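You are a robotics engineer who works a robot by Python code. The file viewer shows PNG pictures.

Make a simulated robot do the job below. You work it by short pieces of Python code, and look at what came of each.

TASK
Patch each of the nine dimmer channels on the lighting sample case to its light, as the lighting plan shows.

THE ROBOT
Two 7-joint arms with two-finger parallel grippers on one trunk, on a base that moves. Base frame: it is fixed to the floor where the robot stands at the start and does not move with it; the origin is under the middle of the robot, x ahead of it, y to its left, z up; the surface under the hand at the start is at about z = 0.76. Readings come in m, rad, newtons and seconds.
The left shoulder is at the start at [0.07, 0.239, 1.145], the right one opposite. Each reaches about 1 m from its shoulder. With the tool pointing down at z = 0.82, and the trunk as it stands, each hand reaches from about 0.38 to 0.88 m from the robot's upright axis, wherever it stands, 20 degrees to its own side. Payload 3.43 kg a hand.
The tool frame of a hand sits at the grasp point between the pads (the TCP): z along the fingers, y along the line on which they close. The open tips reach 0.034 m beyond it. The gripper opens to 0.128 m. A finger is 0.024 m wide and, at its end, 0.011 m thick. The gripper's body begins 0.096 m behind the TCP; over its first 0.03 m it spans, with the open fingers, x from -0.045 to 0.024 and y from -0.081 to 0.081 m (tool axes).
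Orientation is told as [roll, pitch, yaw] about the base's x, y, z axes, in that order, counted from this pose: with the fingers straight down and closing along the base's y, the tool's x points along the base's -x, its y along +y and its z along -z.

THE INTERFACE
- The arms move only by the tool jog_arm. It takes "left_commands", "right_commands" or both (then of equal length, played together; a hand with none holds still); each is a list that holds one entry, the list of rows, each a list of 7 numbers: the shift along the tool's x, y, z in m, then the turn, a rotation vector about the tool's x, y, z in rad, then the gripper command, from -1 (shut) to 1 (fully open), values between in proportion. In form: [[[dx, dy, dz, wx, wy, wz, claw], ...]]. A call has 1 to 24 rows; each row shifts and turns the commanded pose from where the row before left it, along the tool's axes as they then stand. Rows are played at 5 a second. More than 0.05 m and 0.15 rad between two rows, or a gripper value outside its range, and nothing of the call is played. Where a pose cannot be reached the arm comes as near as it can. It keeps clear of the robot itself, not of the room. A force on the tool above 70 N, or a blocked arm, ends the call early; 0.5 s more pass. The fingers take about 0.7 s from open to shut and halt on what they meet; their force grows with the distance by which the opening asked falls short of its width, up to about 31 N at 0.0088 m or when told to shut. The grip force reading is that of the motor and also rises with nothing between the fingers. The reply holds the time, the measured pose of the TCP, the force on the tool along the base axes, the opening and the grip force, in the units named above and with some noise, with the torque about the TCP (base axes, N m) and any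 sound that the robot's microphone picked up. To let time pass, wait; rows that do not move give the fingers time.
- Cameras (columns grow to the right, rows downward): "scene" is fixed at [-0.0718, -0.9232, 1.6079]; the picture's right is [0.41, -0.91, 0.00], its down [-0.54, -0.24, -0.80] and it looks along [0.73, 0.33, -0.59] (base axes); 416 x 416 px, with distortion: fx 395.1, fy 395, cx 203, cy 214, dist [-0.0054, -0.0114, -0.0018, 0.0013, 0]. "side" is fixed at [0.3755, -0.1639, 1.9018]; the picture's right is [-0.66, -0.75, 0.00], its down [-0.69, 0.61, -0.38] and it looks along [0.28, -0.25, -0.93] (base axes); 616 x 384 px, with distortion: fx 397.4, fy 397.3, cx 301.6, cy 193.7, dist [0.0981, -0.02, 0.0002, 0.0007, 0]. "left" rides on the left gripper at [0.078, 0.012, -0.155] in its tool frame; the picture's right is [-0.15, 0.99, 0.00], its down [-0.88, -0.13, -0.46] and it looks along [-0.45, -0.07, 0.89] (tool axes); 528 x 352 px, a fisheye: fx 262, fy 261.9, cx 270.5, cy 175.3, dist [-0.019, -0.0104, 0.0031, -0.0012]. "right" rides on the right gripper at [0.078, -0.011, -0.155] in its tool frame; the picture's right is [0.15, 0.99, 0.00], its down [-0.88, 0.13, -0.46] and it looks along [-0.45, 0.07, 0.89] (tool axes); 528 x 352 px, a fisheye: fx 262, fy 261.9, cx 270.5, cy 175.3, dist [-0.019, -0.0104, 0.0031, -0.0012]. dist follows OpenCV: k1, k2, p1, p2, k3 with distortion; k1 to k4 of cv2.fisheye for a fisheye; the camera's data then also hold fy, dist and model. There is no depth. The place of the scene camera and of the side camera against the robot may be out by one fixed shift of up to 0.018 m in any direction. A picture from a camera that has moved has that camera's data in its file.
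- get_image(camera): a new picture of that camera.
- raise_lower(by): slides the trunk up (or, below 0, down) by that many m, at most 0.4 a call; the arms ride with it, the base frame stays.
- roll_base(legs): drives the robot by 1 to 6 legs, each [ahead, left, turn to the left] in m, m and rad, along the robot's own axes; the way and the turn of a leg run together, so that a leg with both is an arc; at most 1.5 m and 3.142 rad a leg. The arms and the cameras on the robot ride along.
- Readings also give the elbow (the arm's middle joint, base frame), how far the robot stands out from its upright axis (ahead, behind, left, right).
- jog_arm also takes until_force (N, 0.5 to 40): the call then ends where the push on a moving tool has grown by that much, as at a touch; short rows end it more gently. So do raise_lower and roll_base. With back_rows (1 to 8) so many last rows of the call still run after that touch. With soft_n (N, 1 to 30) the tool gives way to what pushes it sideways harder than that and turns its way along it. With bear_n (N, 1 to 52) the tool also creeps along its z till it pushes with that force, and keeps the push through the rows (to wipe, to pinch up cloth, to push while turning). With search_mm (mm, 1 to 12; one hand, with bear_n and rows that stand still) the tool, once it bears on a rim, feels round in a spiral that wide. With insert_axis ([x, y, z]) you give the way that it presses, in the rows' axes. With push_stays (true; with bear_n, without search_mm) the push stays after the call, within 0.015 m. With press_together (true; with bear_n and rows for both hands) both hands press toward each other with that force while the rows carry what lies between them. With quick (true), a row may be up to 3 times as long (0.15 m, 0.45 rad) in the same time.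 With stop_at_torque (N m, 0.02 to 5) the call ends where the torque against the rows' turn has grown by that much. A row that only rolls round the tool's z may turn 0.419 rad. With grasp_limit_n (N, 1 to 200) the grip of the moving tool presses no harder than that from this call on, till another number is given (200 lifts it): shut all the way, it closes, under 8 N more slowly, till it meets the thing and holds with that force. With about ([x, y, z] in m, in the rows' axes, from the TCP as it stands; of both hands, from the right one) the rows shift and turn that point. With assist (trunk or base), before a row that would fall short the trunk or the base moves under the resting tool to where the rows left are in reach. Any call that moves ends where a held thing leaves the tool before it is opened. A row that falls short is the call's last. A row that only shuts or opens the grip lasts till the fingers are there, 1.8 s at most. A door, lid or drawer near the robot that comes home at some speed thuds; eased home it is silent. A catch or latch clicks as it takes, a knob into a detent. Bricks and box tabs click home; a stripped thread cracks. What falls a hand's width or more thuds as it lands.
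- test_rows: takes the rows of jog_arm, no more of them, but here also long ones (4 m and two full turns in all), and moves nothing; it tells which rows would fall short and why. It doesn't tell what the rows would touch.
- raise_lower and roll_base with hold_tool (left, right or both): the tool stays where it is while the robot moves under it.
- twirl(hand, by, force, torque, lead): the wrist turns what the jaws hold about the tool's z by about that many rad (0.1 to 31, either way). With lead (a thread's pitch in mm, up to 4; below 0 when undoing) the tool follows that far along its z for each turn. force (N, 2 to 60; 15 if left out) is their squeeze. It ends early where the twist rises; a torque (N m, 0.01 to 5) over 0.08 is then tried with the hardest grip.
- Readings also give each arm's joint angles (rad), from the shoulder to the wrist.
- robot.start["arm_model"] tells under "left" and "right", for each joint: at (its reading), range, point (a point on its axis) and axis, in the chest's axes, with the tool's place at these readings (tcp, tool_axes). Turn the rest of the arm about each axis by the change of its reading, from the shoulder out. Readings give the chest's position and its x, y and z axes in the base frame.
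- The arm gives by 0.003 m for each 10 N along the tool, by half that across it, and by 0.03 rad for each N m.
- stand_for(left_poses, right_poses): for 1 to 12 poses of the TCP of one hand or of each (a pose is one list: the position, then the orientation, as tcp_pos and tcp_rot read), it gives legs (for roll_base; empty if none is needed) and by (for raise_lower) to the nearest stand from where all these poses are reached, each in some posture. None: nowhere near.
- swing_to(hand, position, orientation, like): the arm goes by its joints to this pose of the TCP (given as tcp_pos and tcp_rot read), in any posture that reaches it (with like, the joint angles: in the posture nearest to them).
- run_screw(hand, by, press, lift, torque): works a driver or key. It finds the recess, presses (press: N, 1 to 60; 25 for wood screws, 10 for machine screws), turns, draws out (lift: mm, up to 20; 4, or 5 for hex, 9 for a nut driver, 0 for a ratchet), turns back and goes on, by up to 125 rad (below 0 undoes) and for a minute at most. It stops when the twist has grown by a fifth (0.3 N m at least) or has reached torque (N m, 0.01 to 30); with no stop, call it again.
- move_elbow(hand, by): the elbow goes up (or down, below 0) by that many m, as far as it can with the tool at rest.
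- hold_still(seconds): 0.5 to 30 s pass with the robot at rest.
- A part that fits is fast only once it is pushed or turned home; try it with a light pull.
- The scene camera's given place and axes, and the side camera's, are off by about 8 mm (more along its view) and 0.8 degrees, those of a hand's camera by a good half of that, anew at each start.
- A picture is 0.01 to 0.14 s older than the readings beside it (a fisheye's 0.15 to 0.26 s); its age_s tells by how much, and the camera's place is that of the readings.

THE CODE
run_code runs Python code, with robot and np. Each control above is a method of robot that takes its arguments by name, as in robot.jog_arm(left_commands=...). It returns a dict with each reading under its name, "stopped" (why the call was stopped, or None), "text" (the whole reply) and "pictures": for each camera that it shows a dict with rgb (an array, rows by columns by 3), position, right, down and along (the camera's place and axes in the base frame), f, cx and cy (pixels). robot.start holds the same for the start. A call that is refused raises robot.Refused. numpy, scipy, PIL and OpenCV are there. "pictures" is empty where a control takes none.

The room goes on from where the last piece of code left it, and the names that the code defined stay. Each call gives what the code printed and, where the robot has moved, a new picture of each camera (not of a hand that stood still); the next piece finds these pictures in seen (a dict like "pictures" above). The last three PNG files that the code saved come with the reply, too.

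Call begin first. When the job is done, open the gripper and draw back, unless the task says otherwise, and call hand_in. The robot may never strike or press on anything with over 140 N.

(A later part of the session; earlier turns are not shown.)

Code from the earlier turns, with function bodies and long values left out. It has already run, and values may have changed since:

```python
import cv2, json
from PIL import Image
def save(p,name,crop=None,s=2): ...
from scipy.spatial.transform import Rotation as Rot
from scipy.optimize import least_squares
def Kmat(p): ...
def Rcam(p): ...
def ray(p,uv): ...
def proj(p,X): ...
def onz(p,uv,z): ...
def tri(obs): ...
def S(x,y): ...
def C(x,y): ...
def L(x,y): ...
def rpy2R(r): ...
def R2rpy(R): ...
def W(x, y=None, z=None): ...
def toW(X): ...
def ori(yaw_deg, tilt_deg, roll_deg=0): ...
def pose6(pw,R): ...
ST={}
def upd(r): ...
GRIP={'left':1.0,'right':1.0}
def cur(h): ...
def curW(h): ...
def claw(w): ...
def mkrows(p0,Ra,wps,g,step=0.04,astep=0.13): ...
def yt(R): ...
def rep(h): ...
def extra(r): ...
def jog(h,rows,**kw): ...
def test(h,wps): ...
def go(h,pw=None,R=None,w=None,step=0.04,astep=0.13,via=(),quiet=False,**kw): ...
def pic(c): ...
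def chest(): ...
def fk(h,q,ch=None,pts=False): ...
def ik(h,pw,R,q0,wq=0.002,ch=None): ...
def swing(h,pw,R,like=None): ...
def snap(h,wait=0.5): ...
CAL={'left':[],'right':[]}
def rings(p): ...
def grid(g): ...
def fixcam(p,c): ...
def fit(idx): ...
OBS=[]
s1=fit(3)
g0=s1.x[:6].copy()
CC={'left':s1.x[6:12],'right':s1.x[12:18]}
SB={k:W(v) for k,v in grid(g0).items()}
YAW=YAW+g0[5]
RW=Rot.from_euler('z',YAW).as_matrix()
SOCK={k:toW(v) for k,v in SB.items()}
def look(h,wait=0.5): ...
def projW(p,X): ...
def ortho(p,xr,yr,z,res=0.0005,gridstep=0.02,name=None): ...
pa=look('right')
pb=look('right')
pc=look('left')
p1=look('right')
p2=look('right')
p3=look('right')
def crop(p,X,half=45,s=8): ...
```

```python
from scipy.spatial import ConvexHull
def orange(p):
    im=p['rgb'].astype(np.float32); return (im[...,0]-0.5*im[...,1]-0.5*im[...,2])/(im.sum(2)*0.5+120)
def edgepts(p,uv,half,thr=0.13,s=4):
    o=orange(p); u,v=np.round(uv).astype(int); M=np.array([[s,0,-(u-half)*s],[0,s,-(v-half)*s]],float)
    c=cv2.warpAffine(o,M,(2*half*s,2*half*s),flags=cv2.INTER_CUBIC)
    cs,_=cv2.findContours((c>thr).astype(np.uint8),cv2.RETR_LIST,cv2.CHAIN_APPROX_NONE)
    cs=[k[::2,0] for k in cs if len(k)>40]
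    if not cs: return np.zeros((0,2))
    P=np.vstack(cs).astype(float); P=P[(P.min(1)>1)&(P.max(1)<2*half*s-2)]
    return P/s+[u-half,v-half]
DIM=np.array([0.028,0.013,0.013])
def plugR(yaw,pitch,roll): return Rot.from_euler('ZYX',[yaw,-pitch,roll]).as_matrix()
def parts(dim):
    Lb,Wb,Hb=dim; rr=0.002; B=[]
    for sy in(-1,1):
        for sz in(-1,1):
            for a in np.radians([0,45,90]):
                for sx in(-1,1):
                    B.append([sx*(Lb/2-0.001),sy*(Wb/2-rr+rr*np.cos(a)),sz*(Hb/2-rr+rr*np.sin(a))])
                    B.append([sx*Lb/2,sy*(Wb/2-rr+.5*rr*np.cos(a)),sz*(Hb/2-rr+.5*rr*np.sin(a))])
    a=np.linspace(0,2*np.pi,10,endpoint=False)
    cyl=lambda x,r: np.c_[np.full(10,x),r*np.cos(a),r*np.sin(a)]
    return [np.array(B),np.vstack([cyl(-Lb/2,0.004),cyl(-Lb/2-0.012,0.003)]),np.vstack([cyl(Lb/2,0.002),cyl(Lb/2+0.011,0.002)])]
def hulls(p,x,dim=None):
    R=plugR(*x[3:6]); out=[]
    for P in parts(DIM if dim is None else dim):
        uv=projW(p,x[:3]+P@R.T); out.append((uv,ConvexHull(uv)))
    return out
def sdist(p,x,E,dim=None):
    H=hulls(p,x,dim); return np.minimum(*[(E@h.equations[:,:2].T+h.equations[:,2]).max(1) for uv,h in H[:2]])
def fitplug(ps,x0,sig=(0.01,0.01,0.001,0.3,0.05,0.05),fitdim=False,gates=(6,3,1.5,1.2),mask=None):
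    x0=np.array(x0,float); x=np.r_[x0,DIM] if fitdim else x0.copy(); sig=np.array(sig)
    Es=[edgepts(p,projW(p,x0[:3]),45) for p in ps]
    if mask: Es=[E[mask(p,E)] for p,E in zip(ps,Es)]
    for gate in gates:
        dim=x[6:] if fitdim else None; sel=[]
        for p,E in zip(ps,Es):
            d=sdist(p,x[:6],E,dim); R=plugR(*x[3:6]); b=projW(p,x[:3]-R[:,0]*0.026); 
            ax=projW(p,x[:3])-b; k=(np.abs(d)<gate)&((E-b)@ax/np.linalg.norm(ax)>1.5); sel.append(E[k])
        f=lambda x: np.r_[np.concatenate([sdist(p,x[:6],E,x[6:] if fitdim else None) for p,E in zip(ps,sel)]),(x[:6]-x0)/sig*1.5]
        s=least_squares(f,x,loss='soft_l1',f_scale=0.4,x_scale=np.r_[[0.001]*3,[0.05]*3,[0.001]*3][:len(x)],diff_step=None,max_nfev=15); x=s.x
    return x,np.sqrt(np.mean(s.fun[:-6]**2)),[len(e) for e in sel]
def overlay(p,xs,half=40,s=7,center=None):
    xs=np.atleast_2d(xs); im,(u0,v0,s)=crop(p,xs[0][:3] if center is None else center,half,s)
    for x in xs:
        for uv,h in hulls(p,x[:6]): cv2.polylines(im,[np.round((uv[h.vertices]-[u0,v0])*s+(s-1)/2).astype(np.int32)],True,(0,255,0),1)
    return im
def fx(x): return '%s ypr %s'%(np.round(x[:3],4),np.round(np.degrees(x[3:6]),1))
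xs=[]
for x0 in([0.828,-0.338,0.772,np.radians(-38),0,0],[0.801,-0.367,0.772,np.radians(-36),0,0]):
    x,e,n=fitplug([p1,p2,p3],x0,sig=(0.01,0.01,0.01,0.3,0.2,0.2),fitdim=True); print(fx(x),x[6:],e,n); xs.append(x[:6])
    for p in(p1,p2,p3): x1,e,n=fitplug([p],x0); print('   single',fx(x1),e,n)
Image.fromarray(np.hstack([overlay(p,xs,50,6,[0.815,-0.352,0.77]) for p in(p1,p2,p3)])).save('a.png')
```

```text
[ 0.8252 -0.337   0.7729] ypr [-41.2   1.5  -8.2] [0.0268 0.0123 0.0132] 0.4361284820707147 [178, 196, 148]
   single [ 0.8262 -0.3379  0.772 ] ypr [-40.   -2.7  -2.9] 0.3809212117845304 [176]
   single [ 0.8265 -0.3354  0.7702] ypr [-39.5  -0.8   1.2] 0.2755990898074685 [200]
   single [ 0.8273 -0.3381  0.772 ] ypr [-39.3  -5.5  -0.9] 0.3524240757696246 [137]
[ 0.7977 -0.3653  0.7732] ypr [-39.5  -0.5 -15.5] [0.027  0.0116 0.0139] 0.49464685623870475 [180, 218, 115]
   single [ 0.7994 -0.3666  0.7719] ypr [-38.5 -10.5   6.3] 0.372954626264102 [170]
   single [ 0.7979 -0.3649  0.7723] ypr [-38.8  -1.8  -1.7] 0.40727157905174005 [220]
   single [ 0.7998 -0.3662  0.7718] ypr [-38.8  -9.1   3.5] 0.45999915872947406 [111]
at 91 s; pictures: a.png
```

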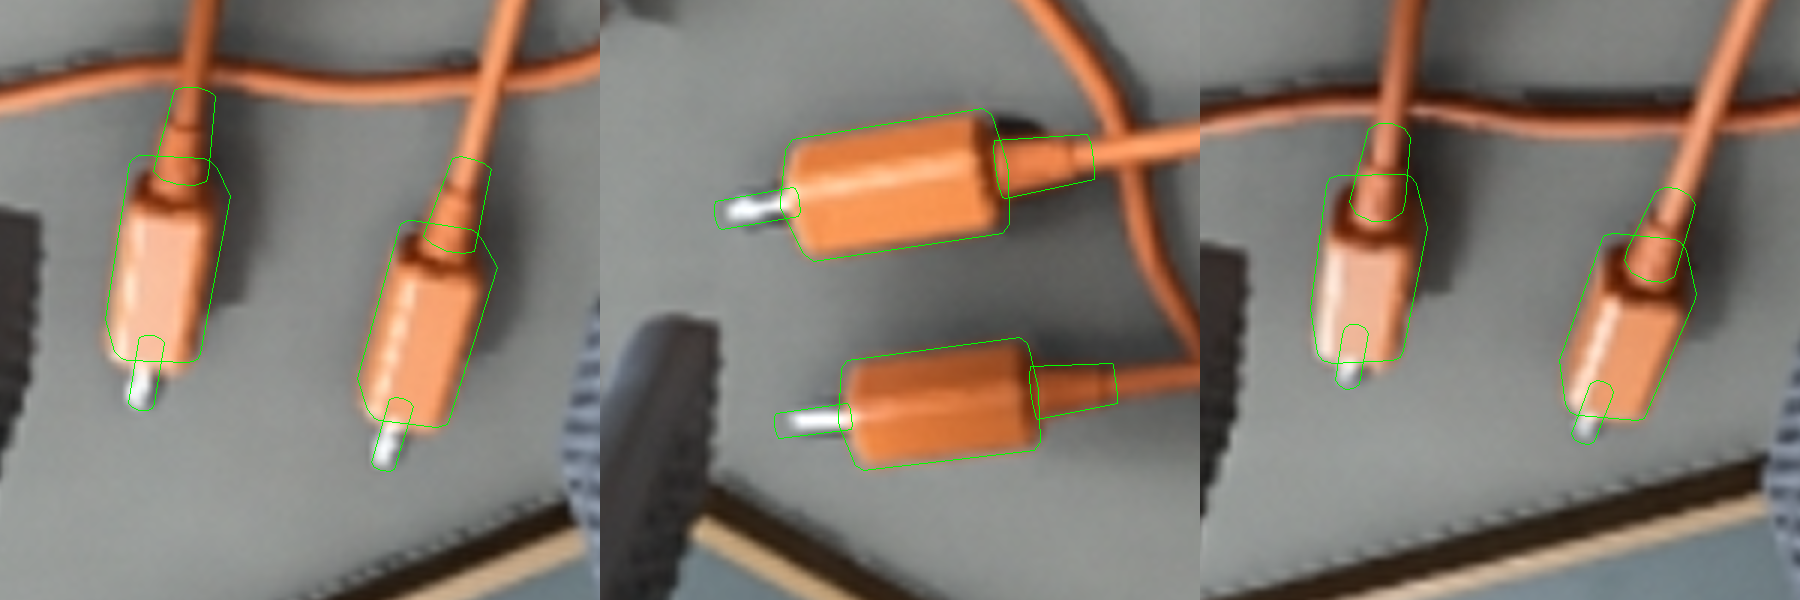

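```python
DIM=np.array([0.026,0.012,0.012])
def parts(dim):
    Lb,Wb,Hb=dim; rr=0.002; B=[]
    for sy in(-1,1):
        for sz in(-1,1):
            for a in np.radians([0,45,90]):
                for sx in(-1,1):
                    B.append([sx*(Lb/2-0.001),sy*(Wb/2-rr+rr*np.cos(a)),sz*(Hb/2-rr+rr*np.sin(a))])
                    B.append([sx*Lb/2,sy*(Wb/2-rr+.5*rr*np.cos(a)),sz*(Hb/2-rr+.5*rr*np.sin(a))])
    a=np.linspace(0,2*np.pi,10,endpoint=False)
    cyl=lambda x,r: np.c_[np.full(10,x),r*np.cos(a),r*np.sin(a)]
    return [np.array(B),np.vstack([cyl(-Lb/2,0.0038),cyl(-Lb/2-0.010,0.003)]),np.vstack([cyl(Lb/2,0.00175),cyl(Lb/2+0.010,0.00175)])]
edgepts.__defaults__=(0.21,4)
xs=[]
for x0 in([0.828,-0.338,0.772,np.radians(-38),0,0],[0.801,-0.367,0.772,np.radians(-36),0,0]):
    x,e,n=fitplug([p1,p2,p3],x0,sig=(0.01,0.01,0.01,0.3,0.2,0.2),fitdim=True); print(fx(x),x[6:],e,n); xs.append(x[:6])
    for p in(p1,p2,p3): x1,e,n=fitplug([p],x0); print('   single',fx(x1),e,n)
Image.fromarray(np.hstack([overlay(p,xs,50,6,[0.815,-0.352,0.77]) for p in(p1,p2,p3)])).save('a.png')
r=upd(robot.raise_lower(by=0.07)); rep('right'); rep('left')
A=[];B=[]
for i in range(10):
    upd(robot.hold_still(seconds=0.5)); p=pic('right'); A.append(np.r_[curW('right'),ST['right_tcp_rot'],toW(p['position']),ST['right_contact_force']])
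A=np.array(A); print(A); print(A.std(0))
```

```text
[ 0.8253 -0.3367  0.7724] ypr [-40.1  -0.2 -20.9] [0.026  0.0083 0.0147] 0.5080656201972916 [188, 193, 141]
   single [ 0.8262 -0.3378  0.772 ] ypr [-40.2  -0.2  -2. ] 0.32327352745069454 [171]
   single [ 0.8253 -0.3364  0.772 ] ypr [-40.2  -0.    0.1] 0.25170665394747355 [193]
   single [ 0.8272 -0.3378  0.7719] ypr [-39.2  -4.1   0.1] 0.32617989879919385 [133]
[ 0.7978 -0.3652  0.7728] ypr [-38.8  -1.5 -13.5] [0.026  0.0104 0.0138] 0.43044566072868534 [129, 215, 104]
   single [ 0.7993 -0.3666  0.7719] ypr [-38.7  -0.2  -4.2] 0.3438521045360513 [127]
   single [ 0.7956 -0.3663  0.7763] ypr [-39.5  -0.5  -2.3] 0.321723080040538 [217]
   single [ 0.7999 -0.3667  0.7719] ypr [-39.4  -5.6  -2.4] 0.3360452825641964 [98]
right W [ 0.7906 -0.3325  0.8991] ytr [-37.2  25.1  -0.1] F [0.  0.  0.8] w 0.07 g 0.1 q [ 1.4   0.73 -1.6   1.97 -2.16  1.64 -1.23] el [ 0.58 -0.59  1.15] stop None
left W [0.6979 0.2497 1.1201] ytr [ 0.3  9.8 -0.1] F [0.3 0.6 0.2] w 0.1278 g 0.2 q [ 1.87  1.05 -1.53  2.05 -1.44  1.68 -2.14] el [0.45 0.51 1.28] stop None
[[ 0.7904 -0.3326  0.8996 -0.002  -0.44   -1.011   0.6764 -0.2597  1.0066 -1.2     0.     -0.1   ]
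 [ 0.7904 -0.3326  0.8996 -0.002  -0.44   -1.011   0.6764 -0.2597  1.0067 -0.2    -0.4     0.3   ]
 [ 0.7911 -0.3344  0.8988 -0.002  -0.44   -1.011   0.6764 -0.2597  1.0067 -0.2     0.6    -0.6   ]
 [ 0.7911 -0.3344  0.8988 -0.002  -0.44   -1.011   0.6764 -0.2597  1.0067  0.5     0.5     0.5   ]
 [ 0.7912 -0.3344  0.8988 -0.002  -0.44   -1.011   0.6764 -0.2597  1.0067  0.4     0.3    -0.9   ]
 [ 0.7912 -0.3344  0.8988 -0.002  -0.44   -1.011   0.6764 -0.2597  1.0067 -0.9     0.4    -0.3   ]
 [ 0.7911 -0.3344  0.8988 -0.002  -0.44   -1.011   0.6764 -0.2597  1.0067 -0.1     0.4     0.7   ]
 [ 0.7911 -0.3344  0.8988 -0.002  -0.44   -1.011   0.6764 -0.2597  1.0067  0.6    -0.7     0.    ]
 [ 0.7911 -0.3344  0.8988 -0.002  -0.44   -1.011   0.6764 -0.2597  1.0067  0.1    -0.2    -0.4   ]
 [ 0.7912 -0.3344  0.8988 -0.002  -0.44   -1.011   0.6764 -0.2597  1.0067  0.1    -0.3     0.2   ]]
[0.0003 0.0007 0.0003 0.     0.     0.     0.     0.     0.     0.5522 0.42   0.4758]
at 98 s; pictures: scene, right, left, side, a.png
```

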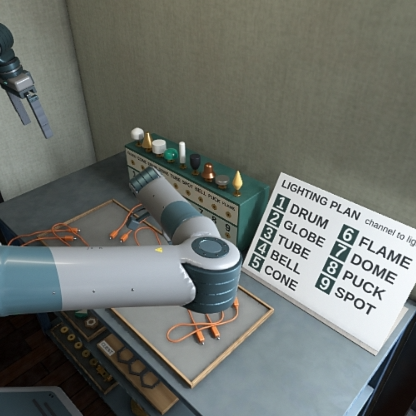

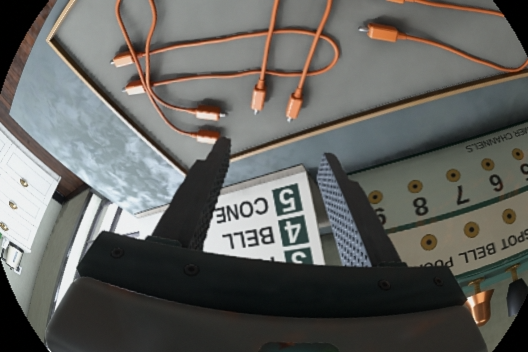

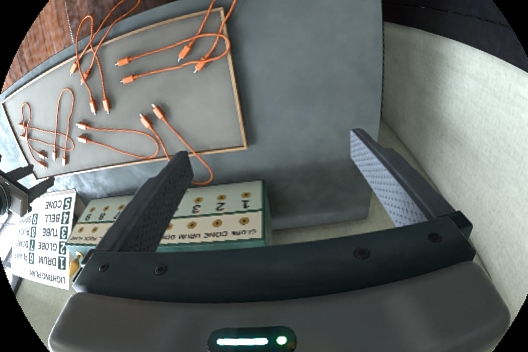

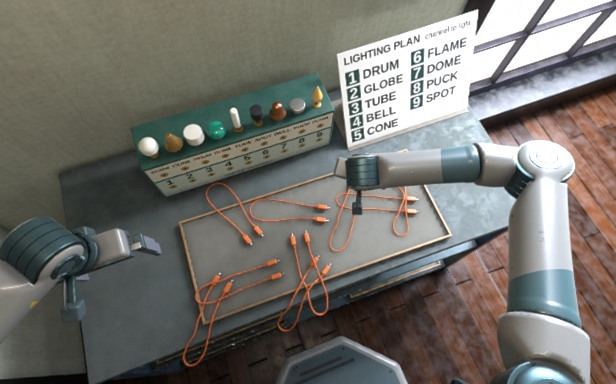

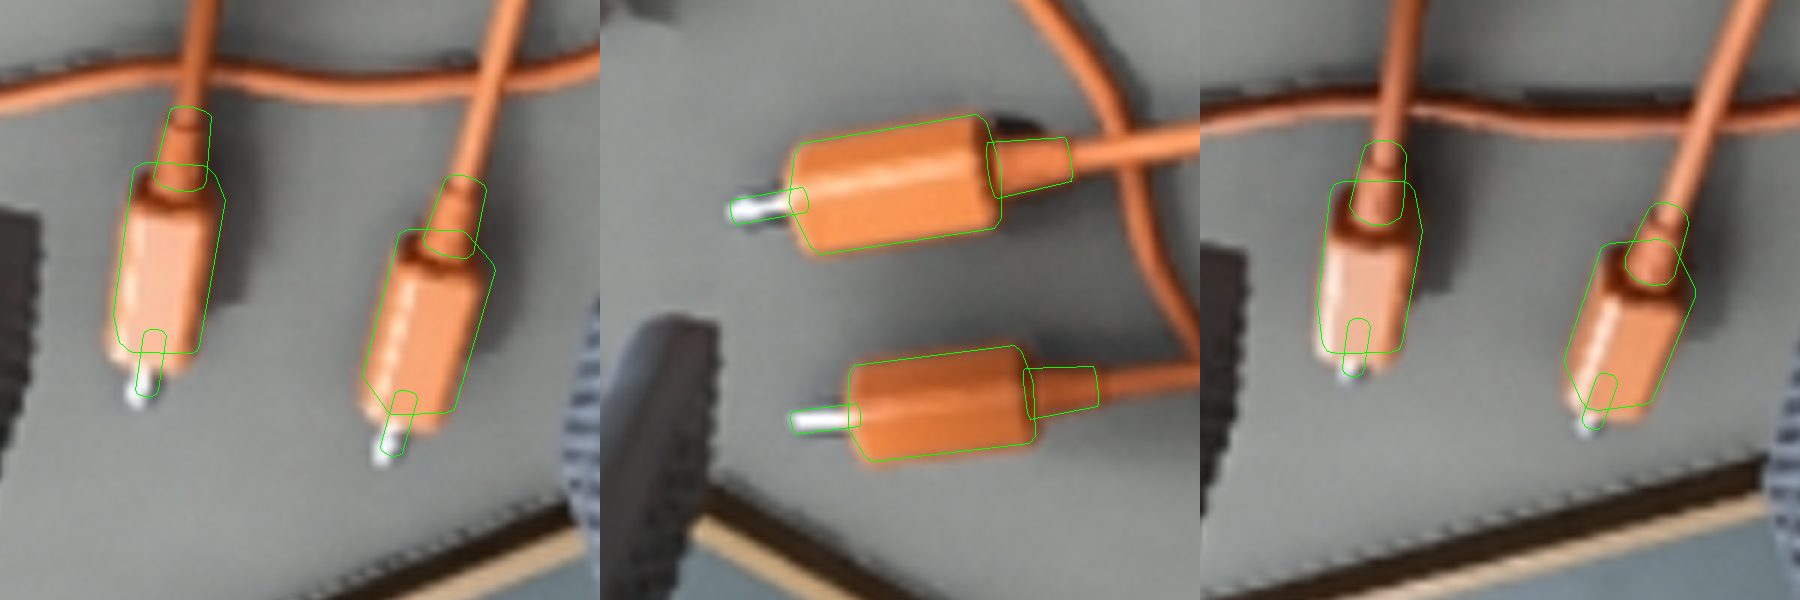

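```python
def orange(p):
    im=p['rgb'].astype(np.float32); return (im[...,0]-0.5*im[...,1]-0.5*im[...,2])/(im.sum(2)*0.5+250)
edgepts.__defaults__=(0.115,4)
MS={'left':[],'right':[]}
def addm(h,p):
    t,R=p['tcp']; MS[h].append(np.r_[R.T@(p['position']-t),Rot.from_matrix(R.T@Rcam(p)).as_rotvec()])
for h in CAL:
    for p in CAL[h]: addm(h,p)
def tcp_from_cam(h,p):
    m=np.mean(MS[h],0); R=Rcam(p)@Rot.from_rotvec(m[3:]).as_matrix().T; return p['position']-R@m[:3],R
def look(h,wait=0.5):
    p=snap(h,wait); addm(h,p); t,R=tcp_from_cam(h,p); q=fixcam(p,CC[h]); q['T']=(toW(t),RW.T@R)
    ST[h+'_tcp_pos']=t; ST[h+'_tcp_rot']=R2rpy(R); return q
def fine(h,pw,R,n=2,tol=0.0006,**kw):
    p=look(h)
    for i in range(n):
        e=np.linalg.norm(curW(h)-pw); a=np.linalg.norm(Rot.from_matrix(cur(h)[1].T@R).as_rotvec())
        if e<tol and a<0.006: break
        go(h,pw,R,quiet=True,**kw); p=look(h)
    return p
TILT=25; ZP=0.772
def grasp_pose(x,tilt=TILT,back=0.0045,clear=0.0015):
    t=np.radians(tilt); f=np.array([np.cos(x[3]),np.sin(x[3]),0])
    df=0.034*np.sin(t)+0.012*np.cos(t)-(0.013-back); du=0.034*np.cos(t)+0.012*np.sin(t)-0.006+clear
    return x[:3]-f*df+[0,0,du],ori(np.degrees(x[3]),tilt)
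xG=np.array([0.7985,-0.366,0.772,np.radians(-38.8),0,0])
pw,R=grasp_pose(xG)
go('right',pw+[0,0,0.025],R,w=0.03)
p=fine('right',pw+[0,0,0.025],R); rep('right'); print(pw)
x,e,n=fitplug([p],xG,sig=(0.01,0.01,0.0005,0.3,0.02,0.02)); print(fx(x),e,n)
Image.fromarray(overlay(p,x,50,8)).save('a.png')
```

```text
right W [ 0.7851 -0.3547  0.8287] ytr [-38.5  25.2   0.2] F [ 0.1  0.  -0.6] w 0.0301 g 0.1 q [ 1.3   0.76 -1.65  1.93 -2.27  1.54 -1.2 ] el [ 0.56 -0.59  1.11] stop None
right W [ 0.7846 -0.3548  0.829 ] ytr [-38.6  25.    0.1] F [ 0.1  0.7 -1.1] w 0.0301 g 0.0 q [ 1.3   0.76 -1.65  1.92 -2.27  1.54 -1.21] el [ 0.56 -0.59  1.11] stop None
[ 0.7855 -0.3555  0.8034]
[ 0.7995 -0.3665  0.772 ] ypr [-38.6  -0.1  -0.8] 0.3706509043953949 [138]
at 102 s; pictures: scene, right, side, a.png
```

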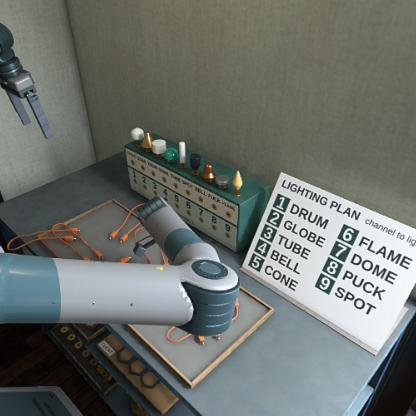

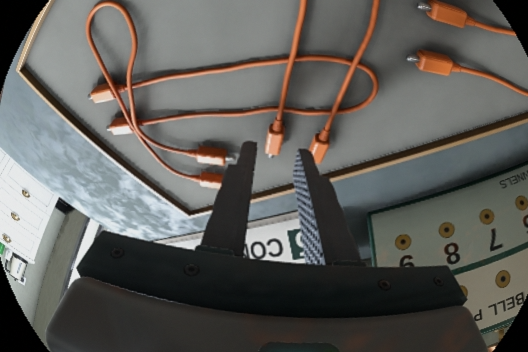

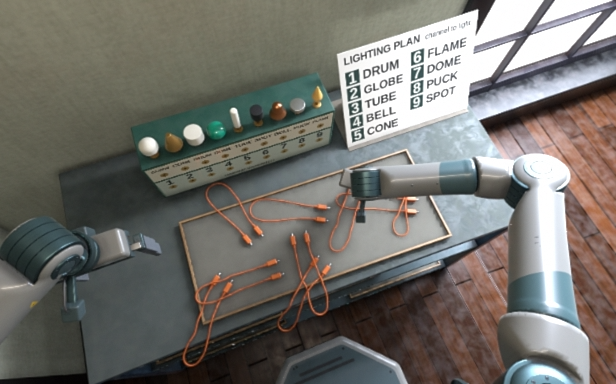

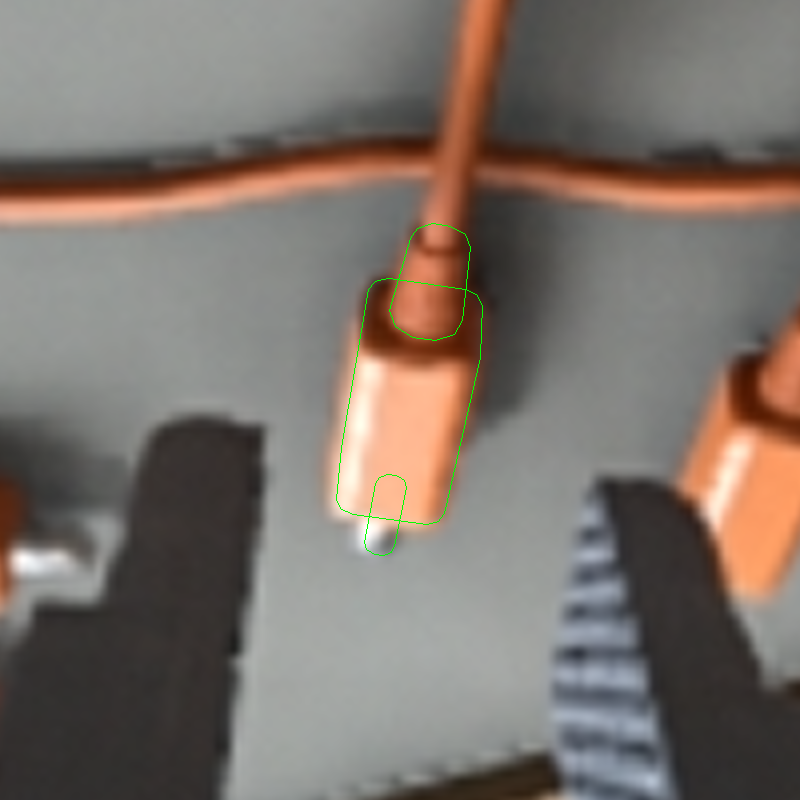

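```python
def grip(h,w,n=1,**kw):
    GRIP[h]=claw(w); return jog(h,[[0,0,0,0,0,0,GRIP[h]]]*n,**kw)
pw,R=grasp_pose(x)
go('right',pw,R,step=0.005,until_force=4)
p=fine('right',pw,R,n=1); rep('right')
Tg=p['T']; 
grip('right',0,1); pg=look('right'); rep('right')
def inhand(T,x): return T[1].T@(x[:3]-T[0]),T[1].T@plugR(*x[3:6])
def fromhand(T,H):
    R=T[1]@H[1]; e=Rot.from_matrix(R).as_euler('ZYX'); return np.r_[T[0]+T[1]@H[0],e[0],-e[1],e[2]]
H=inhand(pg['T'],x); print(H)
go('right',pw+[0,0,0.05],R,step=0.015); ph=look('right')
Image.fromarray(np.hstack([overlay(p,x,40,7),overlay(pg,x,40,7),overlay(ph,fromhand(ph['T'],H),40,7)])).save('a.png')
```

```text
right W [ 0.7871 -0.3566  0.8032] ytr [-38.7  25.2  -0. ] F [-0.3  1.3  2.7] w 0.0301 g 0.1 q [ 1.26  0.75 -1.67  1.89 -2.31  1.5  -1.21] el [ 0.56 -0.59  1.1 ] stop None
right W [ 0.7866 -0.3566  0.8023] ytr [-38.6  24.8  -0.1] F [0.9 0.4 2.6] w 0.0303 g 0.0 q [ 1.26  0.75 -1.66  1.89 -2.3   1.5  -1.21] el [ 0.56 -0.59  1.1 ] stop None
right W [ 0.7867 -0.3565  0.8021] ytr [-38.5  24.8  -0.1] F [0.3 0.8 2.7] w 0.0118 g 31.2 q [ 1.26  0.75 -1.66  1.89 -2.3   1.5  -1.21] el [ 0.56 -0.59  1.1 ] stop None
(array([-0.0021,  0.0002,  0.0341]), array([[-0.9074,  0.0046, -0.4203],
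       [-0.0009,  0.9999,  0.0131],
       [ 0.4203,  0.0123, -0.9073]]))
right W [ 0.7842 -0.3554  0.853 ] ytr [-38.6  24.7  -0.2] F [0.3 0.  0.5] w 0.0118 g 31.0 q [ 1.33  0.77 -1.63  1.95 -2.23  1.57 -1.22] el [ 0.56 -0.59  1.12] stop None
at 108 s; pictures: scene, right, side, a.png
```

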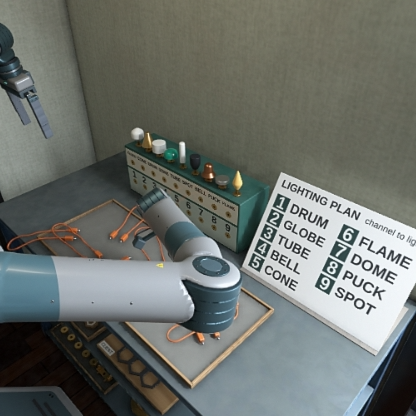

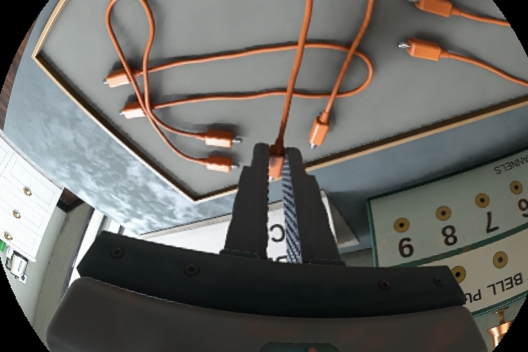

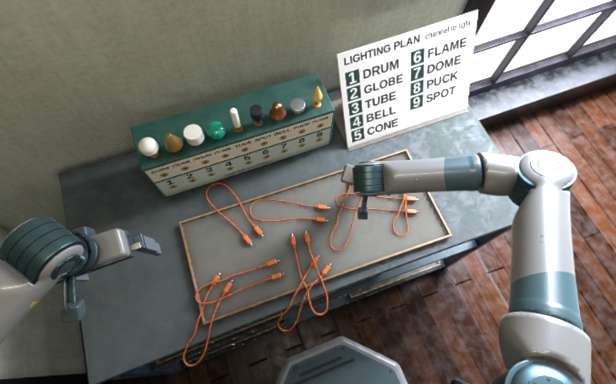

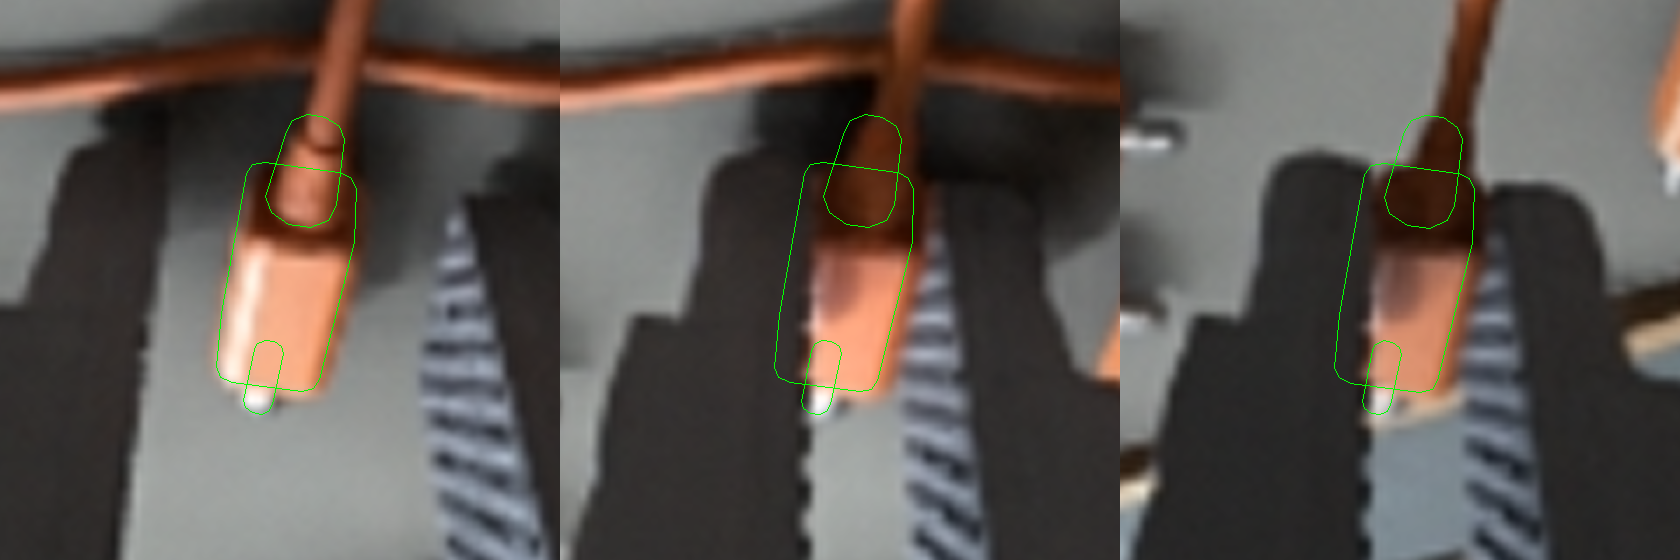

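```python
def tool_for(H,c,yaw=0,pitch=0):
    # tool pose that puts the held plug's centre at c with its axis along yaw/pitch
    Rw=plugR(np.radians(yaw),np.radians(pitch),0)@H[1].T
    return np.array(c)-Rw@H[0],RW@Rw
def clean(H):
    a=H[1][:,0].copy(); a[1]=0; a/=np.linalg.norm(a); y=np.array([0,1.,0]); return np.array([H[0][0],0,H[0][2]]),np.c_[a,y,np.cross(a,y)]
H=clean(H)
pw,R=tool_for(H,[0.87,-0.24,0.83]); go('right',pw,R,step=0.02); ph=look('right')
print(test('left',[([0.80,0.10,0.98],ori(-50,30)),([0.84,-0.10,0.87],ori(-85,45))]))
go('left',[0.84,-0.10,0.87],ori(-85,45),via=[([0.80,0.10,0.98],ori(-50,30))]); q=look('left')
xh=fromhand(ph['T'],H)
Image.fromarray(overlay(q,xh,40,12)).save('a.png')
```

```text
right W [ 0.8557 -0.2412  0.8611] ytr [-0.1 25.2  0. ] F [-0.5  0.4  0.1] w 0.0118 g 30.9 q [ 1.4   0.61 -1.67  1.77 -2.18  1.27 -1.83] el [ 0.6  -0.54  1.14] stop None
left hand would fall short: row 2 (row 2: joint 7 at its end (1 is at the shoulder); short by 0.185 m and 0.541 rad; another posture of the arm reaches the last pose; with assist the robot looks for a place from which the rows are in reach)
  >> left hand out of reach, approached as far as the arm can: row 9 (row 9: joint 7 at its end (1 is at the shoulder); short by 0.005 m and 0.017 rad)
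left W [0.8082 0.071  0.9668] ytr [-54.7  32.1  -0.4] F [-0.2  0.2 -0.1] w 0.1278 g 0.0 q [ 1.76  0.79 -1.95  1.89 -1.6   0.74 -3.  ] el [0.55 0.44 1.26] stop None
at 114 s; pictures: scene, right, left, side, a.png
```

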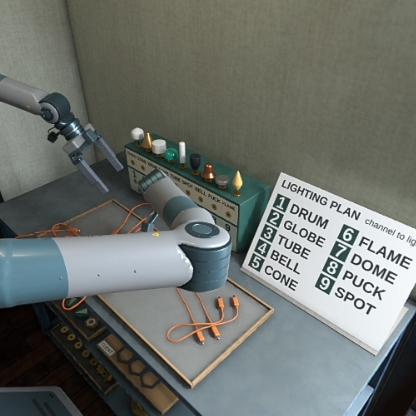

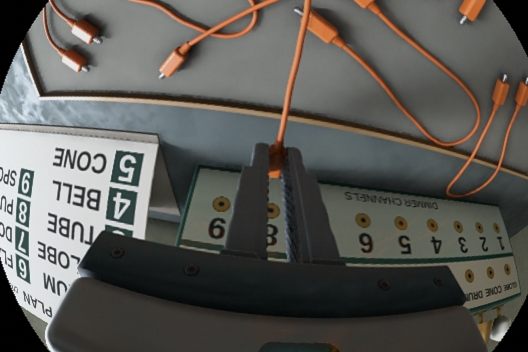

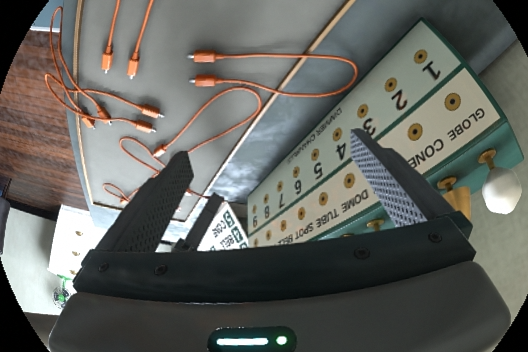

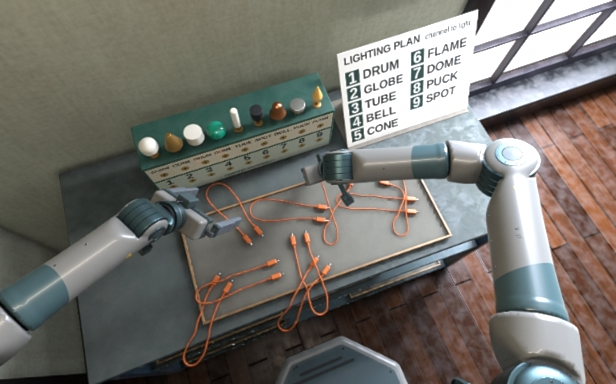

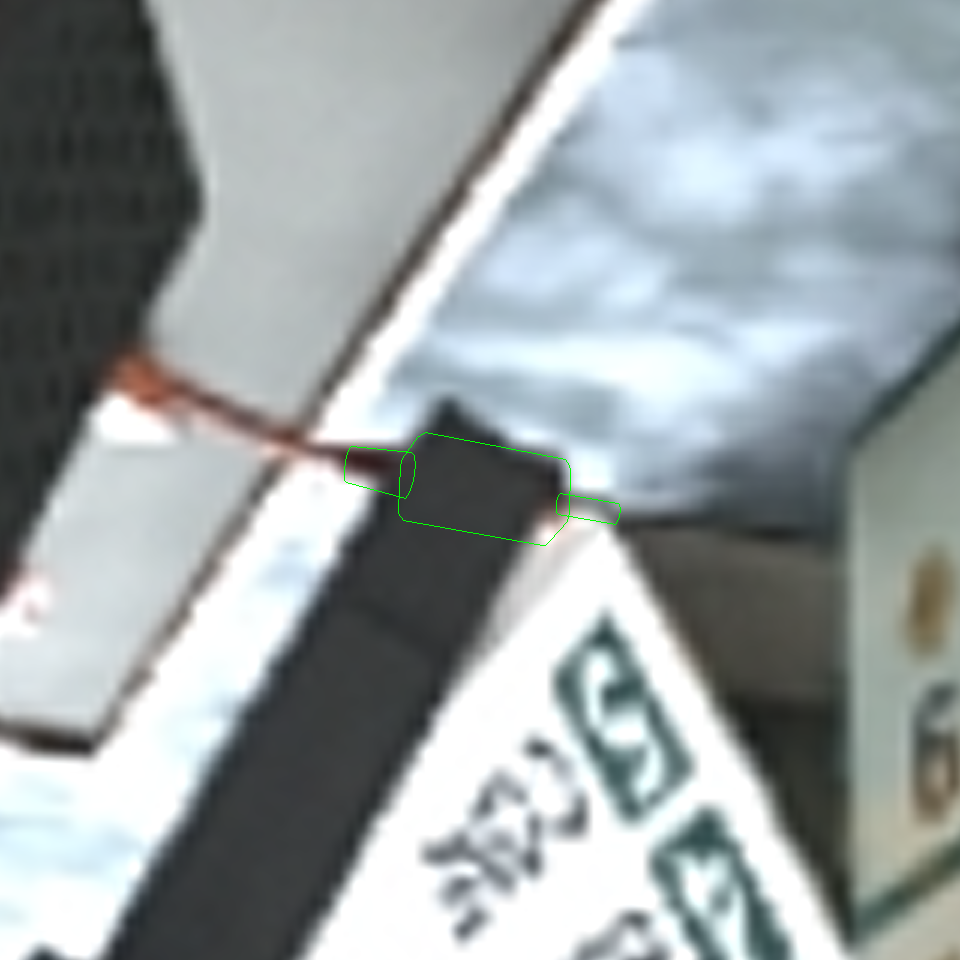

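```python
def ok(h,wps,step=0.04,astep=0.13):
    p,R=cur(h); wb=[(W(a),b) for a,b in wps]; rows=mkrows(p,R,wb,GRIP[h],step,astep)
    while len(rows)>24: step*=1.3; astep*=1.3; rows=mkrows(p,R,wb,GRIP[h],step,astep)
    t=robot.test_rows(**{h+'_commands':[rows]})['text']
    if not t.startswith('every row'): print('  TEST:',t); return False
    return True
def mv(h,pw,R,via=(),**kw):
    if not ok(h,list(via)+[(pw,R)]): raise RuntimeError('not reachable')
    r=go(h,pw,R,via=via,**kw)
    if r['stopped'] or 'out of reach' in r['text']: raise RuntimeError('stopped or short')
    return r
mv('left',[0.88,-0.05,0.93],ori(10,0,-45),via=[([0.82,0.07,0.98],ori(0,10,-10))],w=0.10)
S8=SOCK[(0,8)]
def ins_pose(H,S,gap): return tool_for(H,S-[0.023+gap,0,0])
pw,R=ins_pose(H,S8,0.02); go('right',pw,R,step=0.02)
pw,R=ins_pose(H,S8,0.005); go('right',pw,R,step=0.01); ph=fine('right',pw,R); rep('right'); print(pw)
q=look('left'); xh=fromhand(ph['T'],H); print(fx(xh),S8)
def mark(im,p,X,c,half,s):
    u,v=np.round(projW(p,c)).astype(int)
    for x in np.atleast_2d(X):
        a=np.round((projW(p,x)-[u-half,v-half])*s+(s-1)/2).astype(int); cv2.drawMarker(im,tuple(map(int,a)),(255,0,255),cv2.MARKER_CROSS,14,1)
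    return im
def ov2(p,x,half=35,s=10): return mark(overlay(p,x,half,s),p,list(SOCK.values()),x[:3],half,s)
Image.fromarray(np.hstack([ov2(ph,xh),ov2(q,xh)])).save('a.png')
```

```text
left W [ 0.8789 -0.0534  0.9281] ytr [ 10.   -0.1 -45.2] F [-0.4  0.4 -0.9] w 0.1002 g 0.0 q [ 1.46  0.53 -1.68  1.41 -1.1   0.74 -2.37] el [0.61 0.35 1.16] stop None
right W [ 0.9175 -0.2307  0.8457] ytr [ 0.1 24.9  0.1] F [-0.1  1.7 -0.3] w 0.0118 g 31.3 q [ 1.38  0.51 -1.66  1.52 -2.14  1.18 -1.98] el [ 0.62 -0.5   1.13] stop None
right W [ 0.9294 -0.2296  0.8431] ytr [ 0.3 24.9  0.1] F [ 0.3 -0.6 -0.6] w 0.0118 g 30.5 q [ 1.38  0.49 -1.66  1.46 -2.12  1.16 -2.01] el [ 0.62 -0.49  1.13] stop None
right W [ 0.9295 -0.2305  0.8442] ytr [-0.3 24.8  0.1] F [ 0.2 -0.6 -0.7] w 0.0118 g 31.3 q [ 1.38  0.48 -1.66  1.46 -2.12  1.17 -2.01] el [ 0.62 -0.49  1.13] stop None
[ 0.9305 -0.2313  0.8447]
[ 0.9458 -0.2305  0.8141] ypr [-0.3 -0.1  0.1] [ 0.9748 -0.2313  0.8146]
at 124 s; pictures: scene, right, left, side, a.png
```

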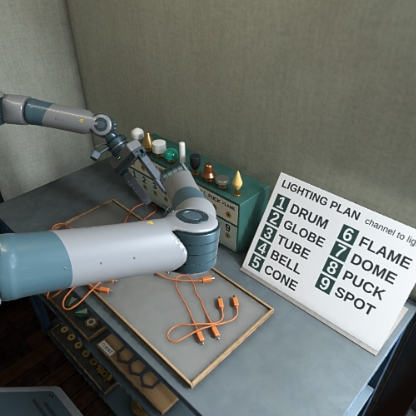

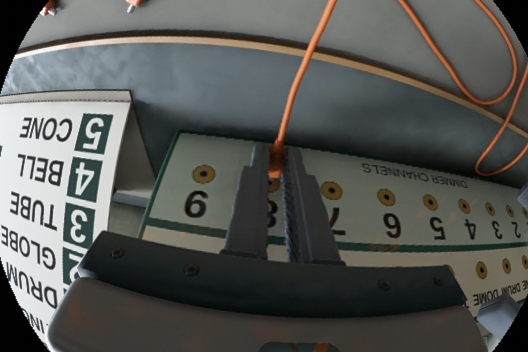

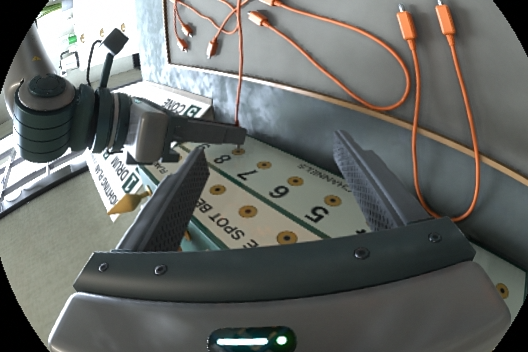

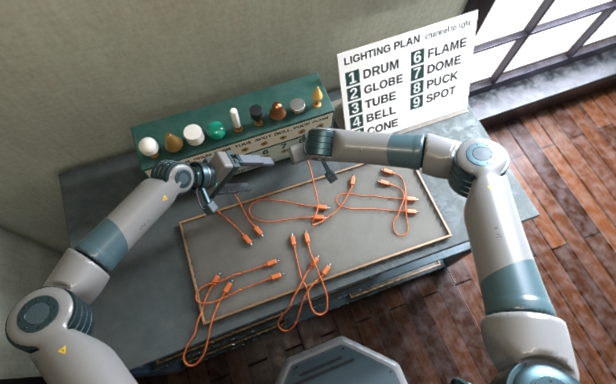

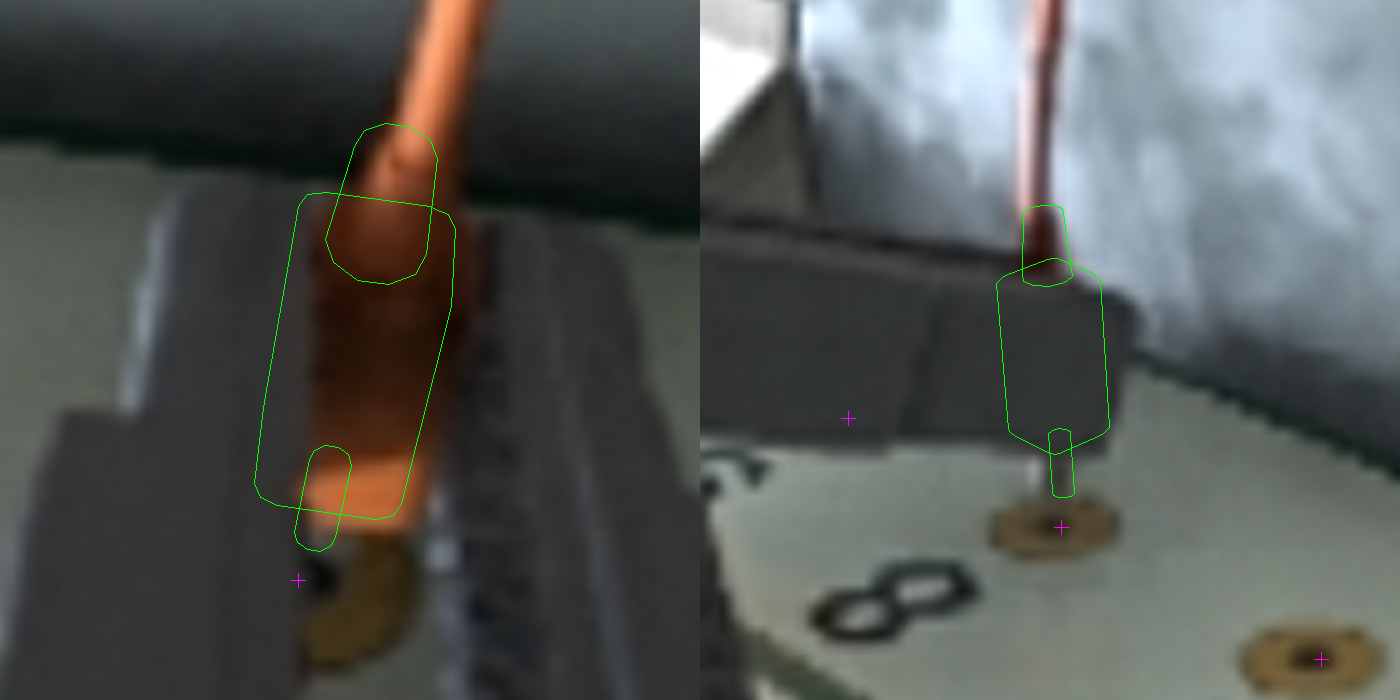

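```python
def state(h,H,S):
    p=look(h); x=fromhand(p['T'],H); tip=x[:3]+plugR(*x[3:6])[:,0]*0.023
    print('   tip-socket mm',np.round((tip-S)*1000,1),'F',np.round(toW(ST[h+'_contact_force']),1),'Tq',np.round(toW(ST[h+'_wrist_torque']),2),'w',ST[h+'_gripper_width']); return p,x,tip-S
pw,R=ins_pose(H,S8,-0.010); go('right',pw,R,step=0.0015,until_force=3)
ph,xh,d=state('right',H,S8); q=look('left')
Image.fromarray(np.hstack([ov2(ph,xh),ov2(q,xh)])).save('a.png')
```

```text
>> stopped in row 8 (right hand): the force on the tool changed by as much as was asked; the commanded pose now lies on the row's line, as far along as the tool got
right W [ 0.9385 -0.2314  0.8431] ytr [ 0.  25.1 -0.3] F [ 0.1 -0.8  0.1] w 0.0118 g 31.3 q [ 1.38  0.48 -1.66  1.43 -2.12  1.16 -2.03] el [ 0.62 -0.49  1.13] stop stopped in row 8 (right hand): the force on the tool changed by as much as was asked; the commanded pose now lies on the row's line, as far along as the tool got
   tip-socket mm [ 2.5 -0.2 -0.8] F [-0.8 -0.7 -0.3] Tq [-0.01  0.12 -0.05] w 0.0118
at 127 s; pictures: scene, right, side, a.png
```

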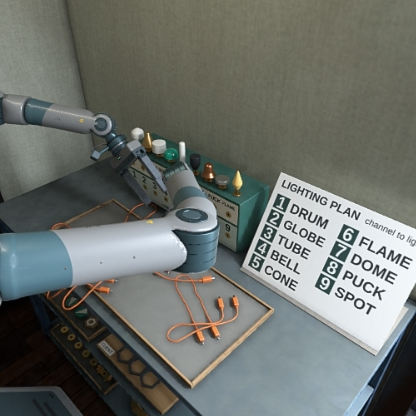

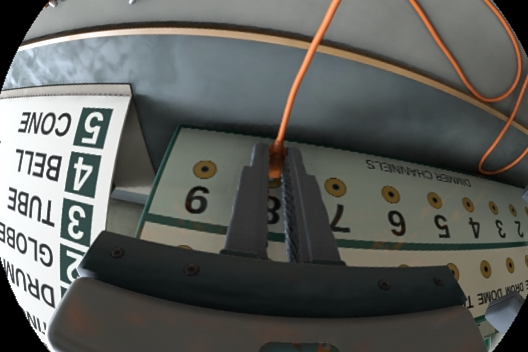

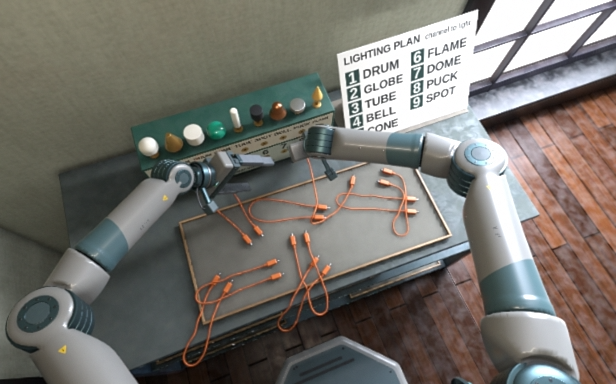

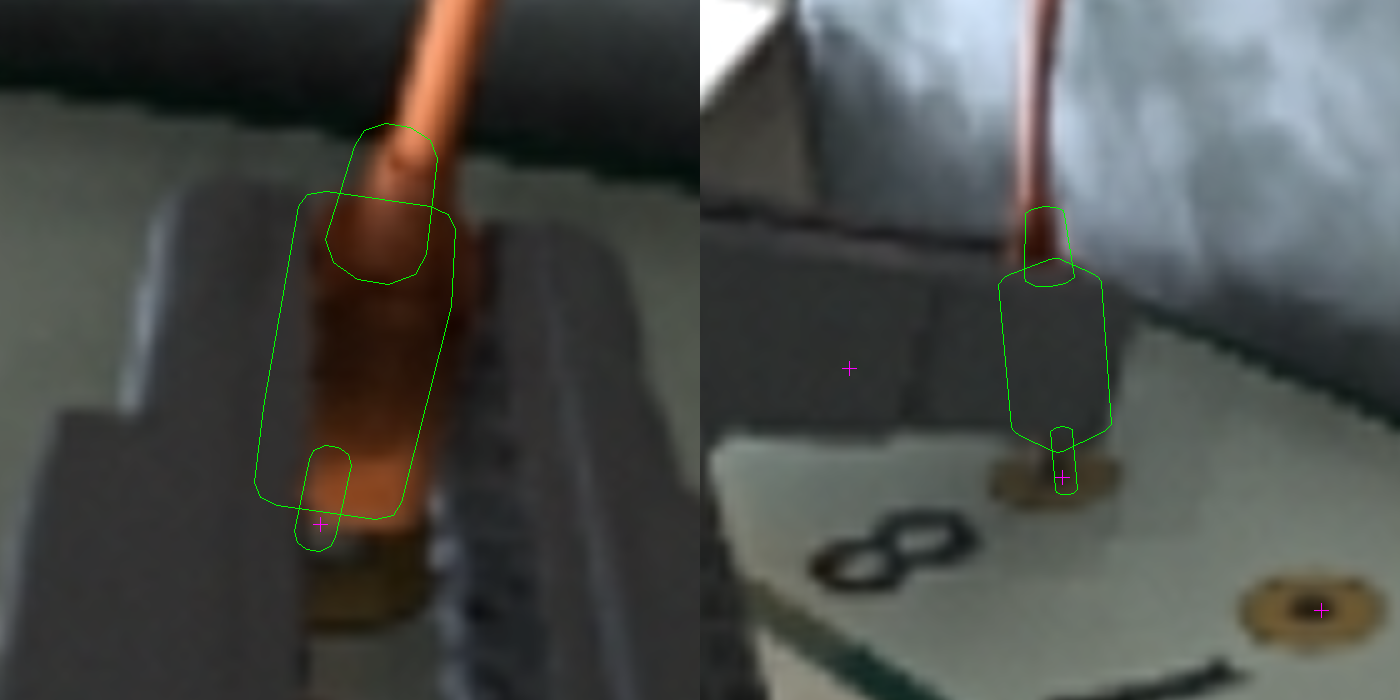

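```python
def nudge(h,dW,n=1,still=2,**kw):
    R=cur(h)[1]; d=R.T@W(dW)/n
    return jog(h,[[*map(float,d),0,0,0,GRIP[h]]]*n+[[0,0,0,0,0,0,GRIP[h]]]*still,**kw)
for i in range(14):
    nudge('right',[0.001,0,0]); ph,xh,d=state('right',H,S8)
    F=toW(ST['right_contact_force'])
    if np.linalg.norm(F)>13: break
q=look('left')
Image.fromarray(np.hstack([ov2(ph,xh),ov2(q,xh)])).save('a.png')
```

```text
tip-socket mm [ 2.6 -0.2 -0.8] F [-1.  -1.6 -2.6] Tq [-0.02  0.14 -0.07] w 0.0118
   tip-socket mm [ 2.8 -1.7 -0.9] F [-4.2 -1.8 -2.2] Tq [-0.04  0.2  -0.06] w 0.0118
   tip-socket mm [ 3.1 -1.7 -0.8] F [-5.  -1.7 -1.4] Tq [-0.07  0.21 -0.03] w 0.0118
   tip-socket mm [ 3.6 -0.8 -1.6] F [-4.9 -1.8 -1.6] Tq [-0.06  0.24 -0.07] w 0.0118
   tip-socket mm [ 5.  -1.  -1.6] F [-6.2 -2.6 -0.4] Tq [-0.08  0.3  -0.11] w 0.0118
   tip-socket mm [ 5.3 -1.  -2.1] F [-8.4 -2.4 -1.6] Tq [-0.03  0.29 -0.08] w 0.0118
   tip-socket mm [ 6.7 -0.2  0.1] F [-9.  -3.4 -1.6] Tq [-0.06  0.3  -0.11] w 0.0118
   tip-socket mm [ 8.  -0.8 -1.4] F [-7.3 -3.8 -1.5] Tq [-0.05  0.31 -0.13] w 0.0118
   tip-socket mm [ 8.4 -0.8 -1.5] F [-8.1 -2.8 -1.7] Tq [-0.03  0.32 -0.09] w 0.0118
  >> heard: snap
   tip-socket mm [ 9.4 -0.3 -0.4] F [-8.3 -2.7 -2.1] Tq [-0.07  0.32 -0.08] w 0.0118
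   tip-socket mm [ 9.9 -1.5 -1.3] F [-8.1 -2.6  0.3] Tq [-0.09  0.22 -0.06] w 0.0118
   tip-socket mm [ 9.9 -1.5 -1.2] F [-10.1  -2.7   0.6] Tq [-0.06  0.28 -0.08] w 0.0118
   tip-socket mm [ 9.6  0.2 -0.9] F [-13.1  -4.1   1.3] Tq [-0.11  0.32 -0.06] w 0.0118
at 143 s; pictures: scene, right, side, a.png
```

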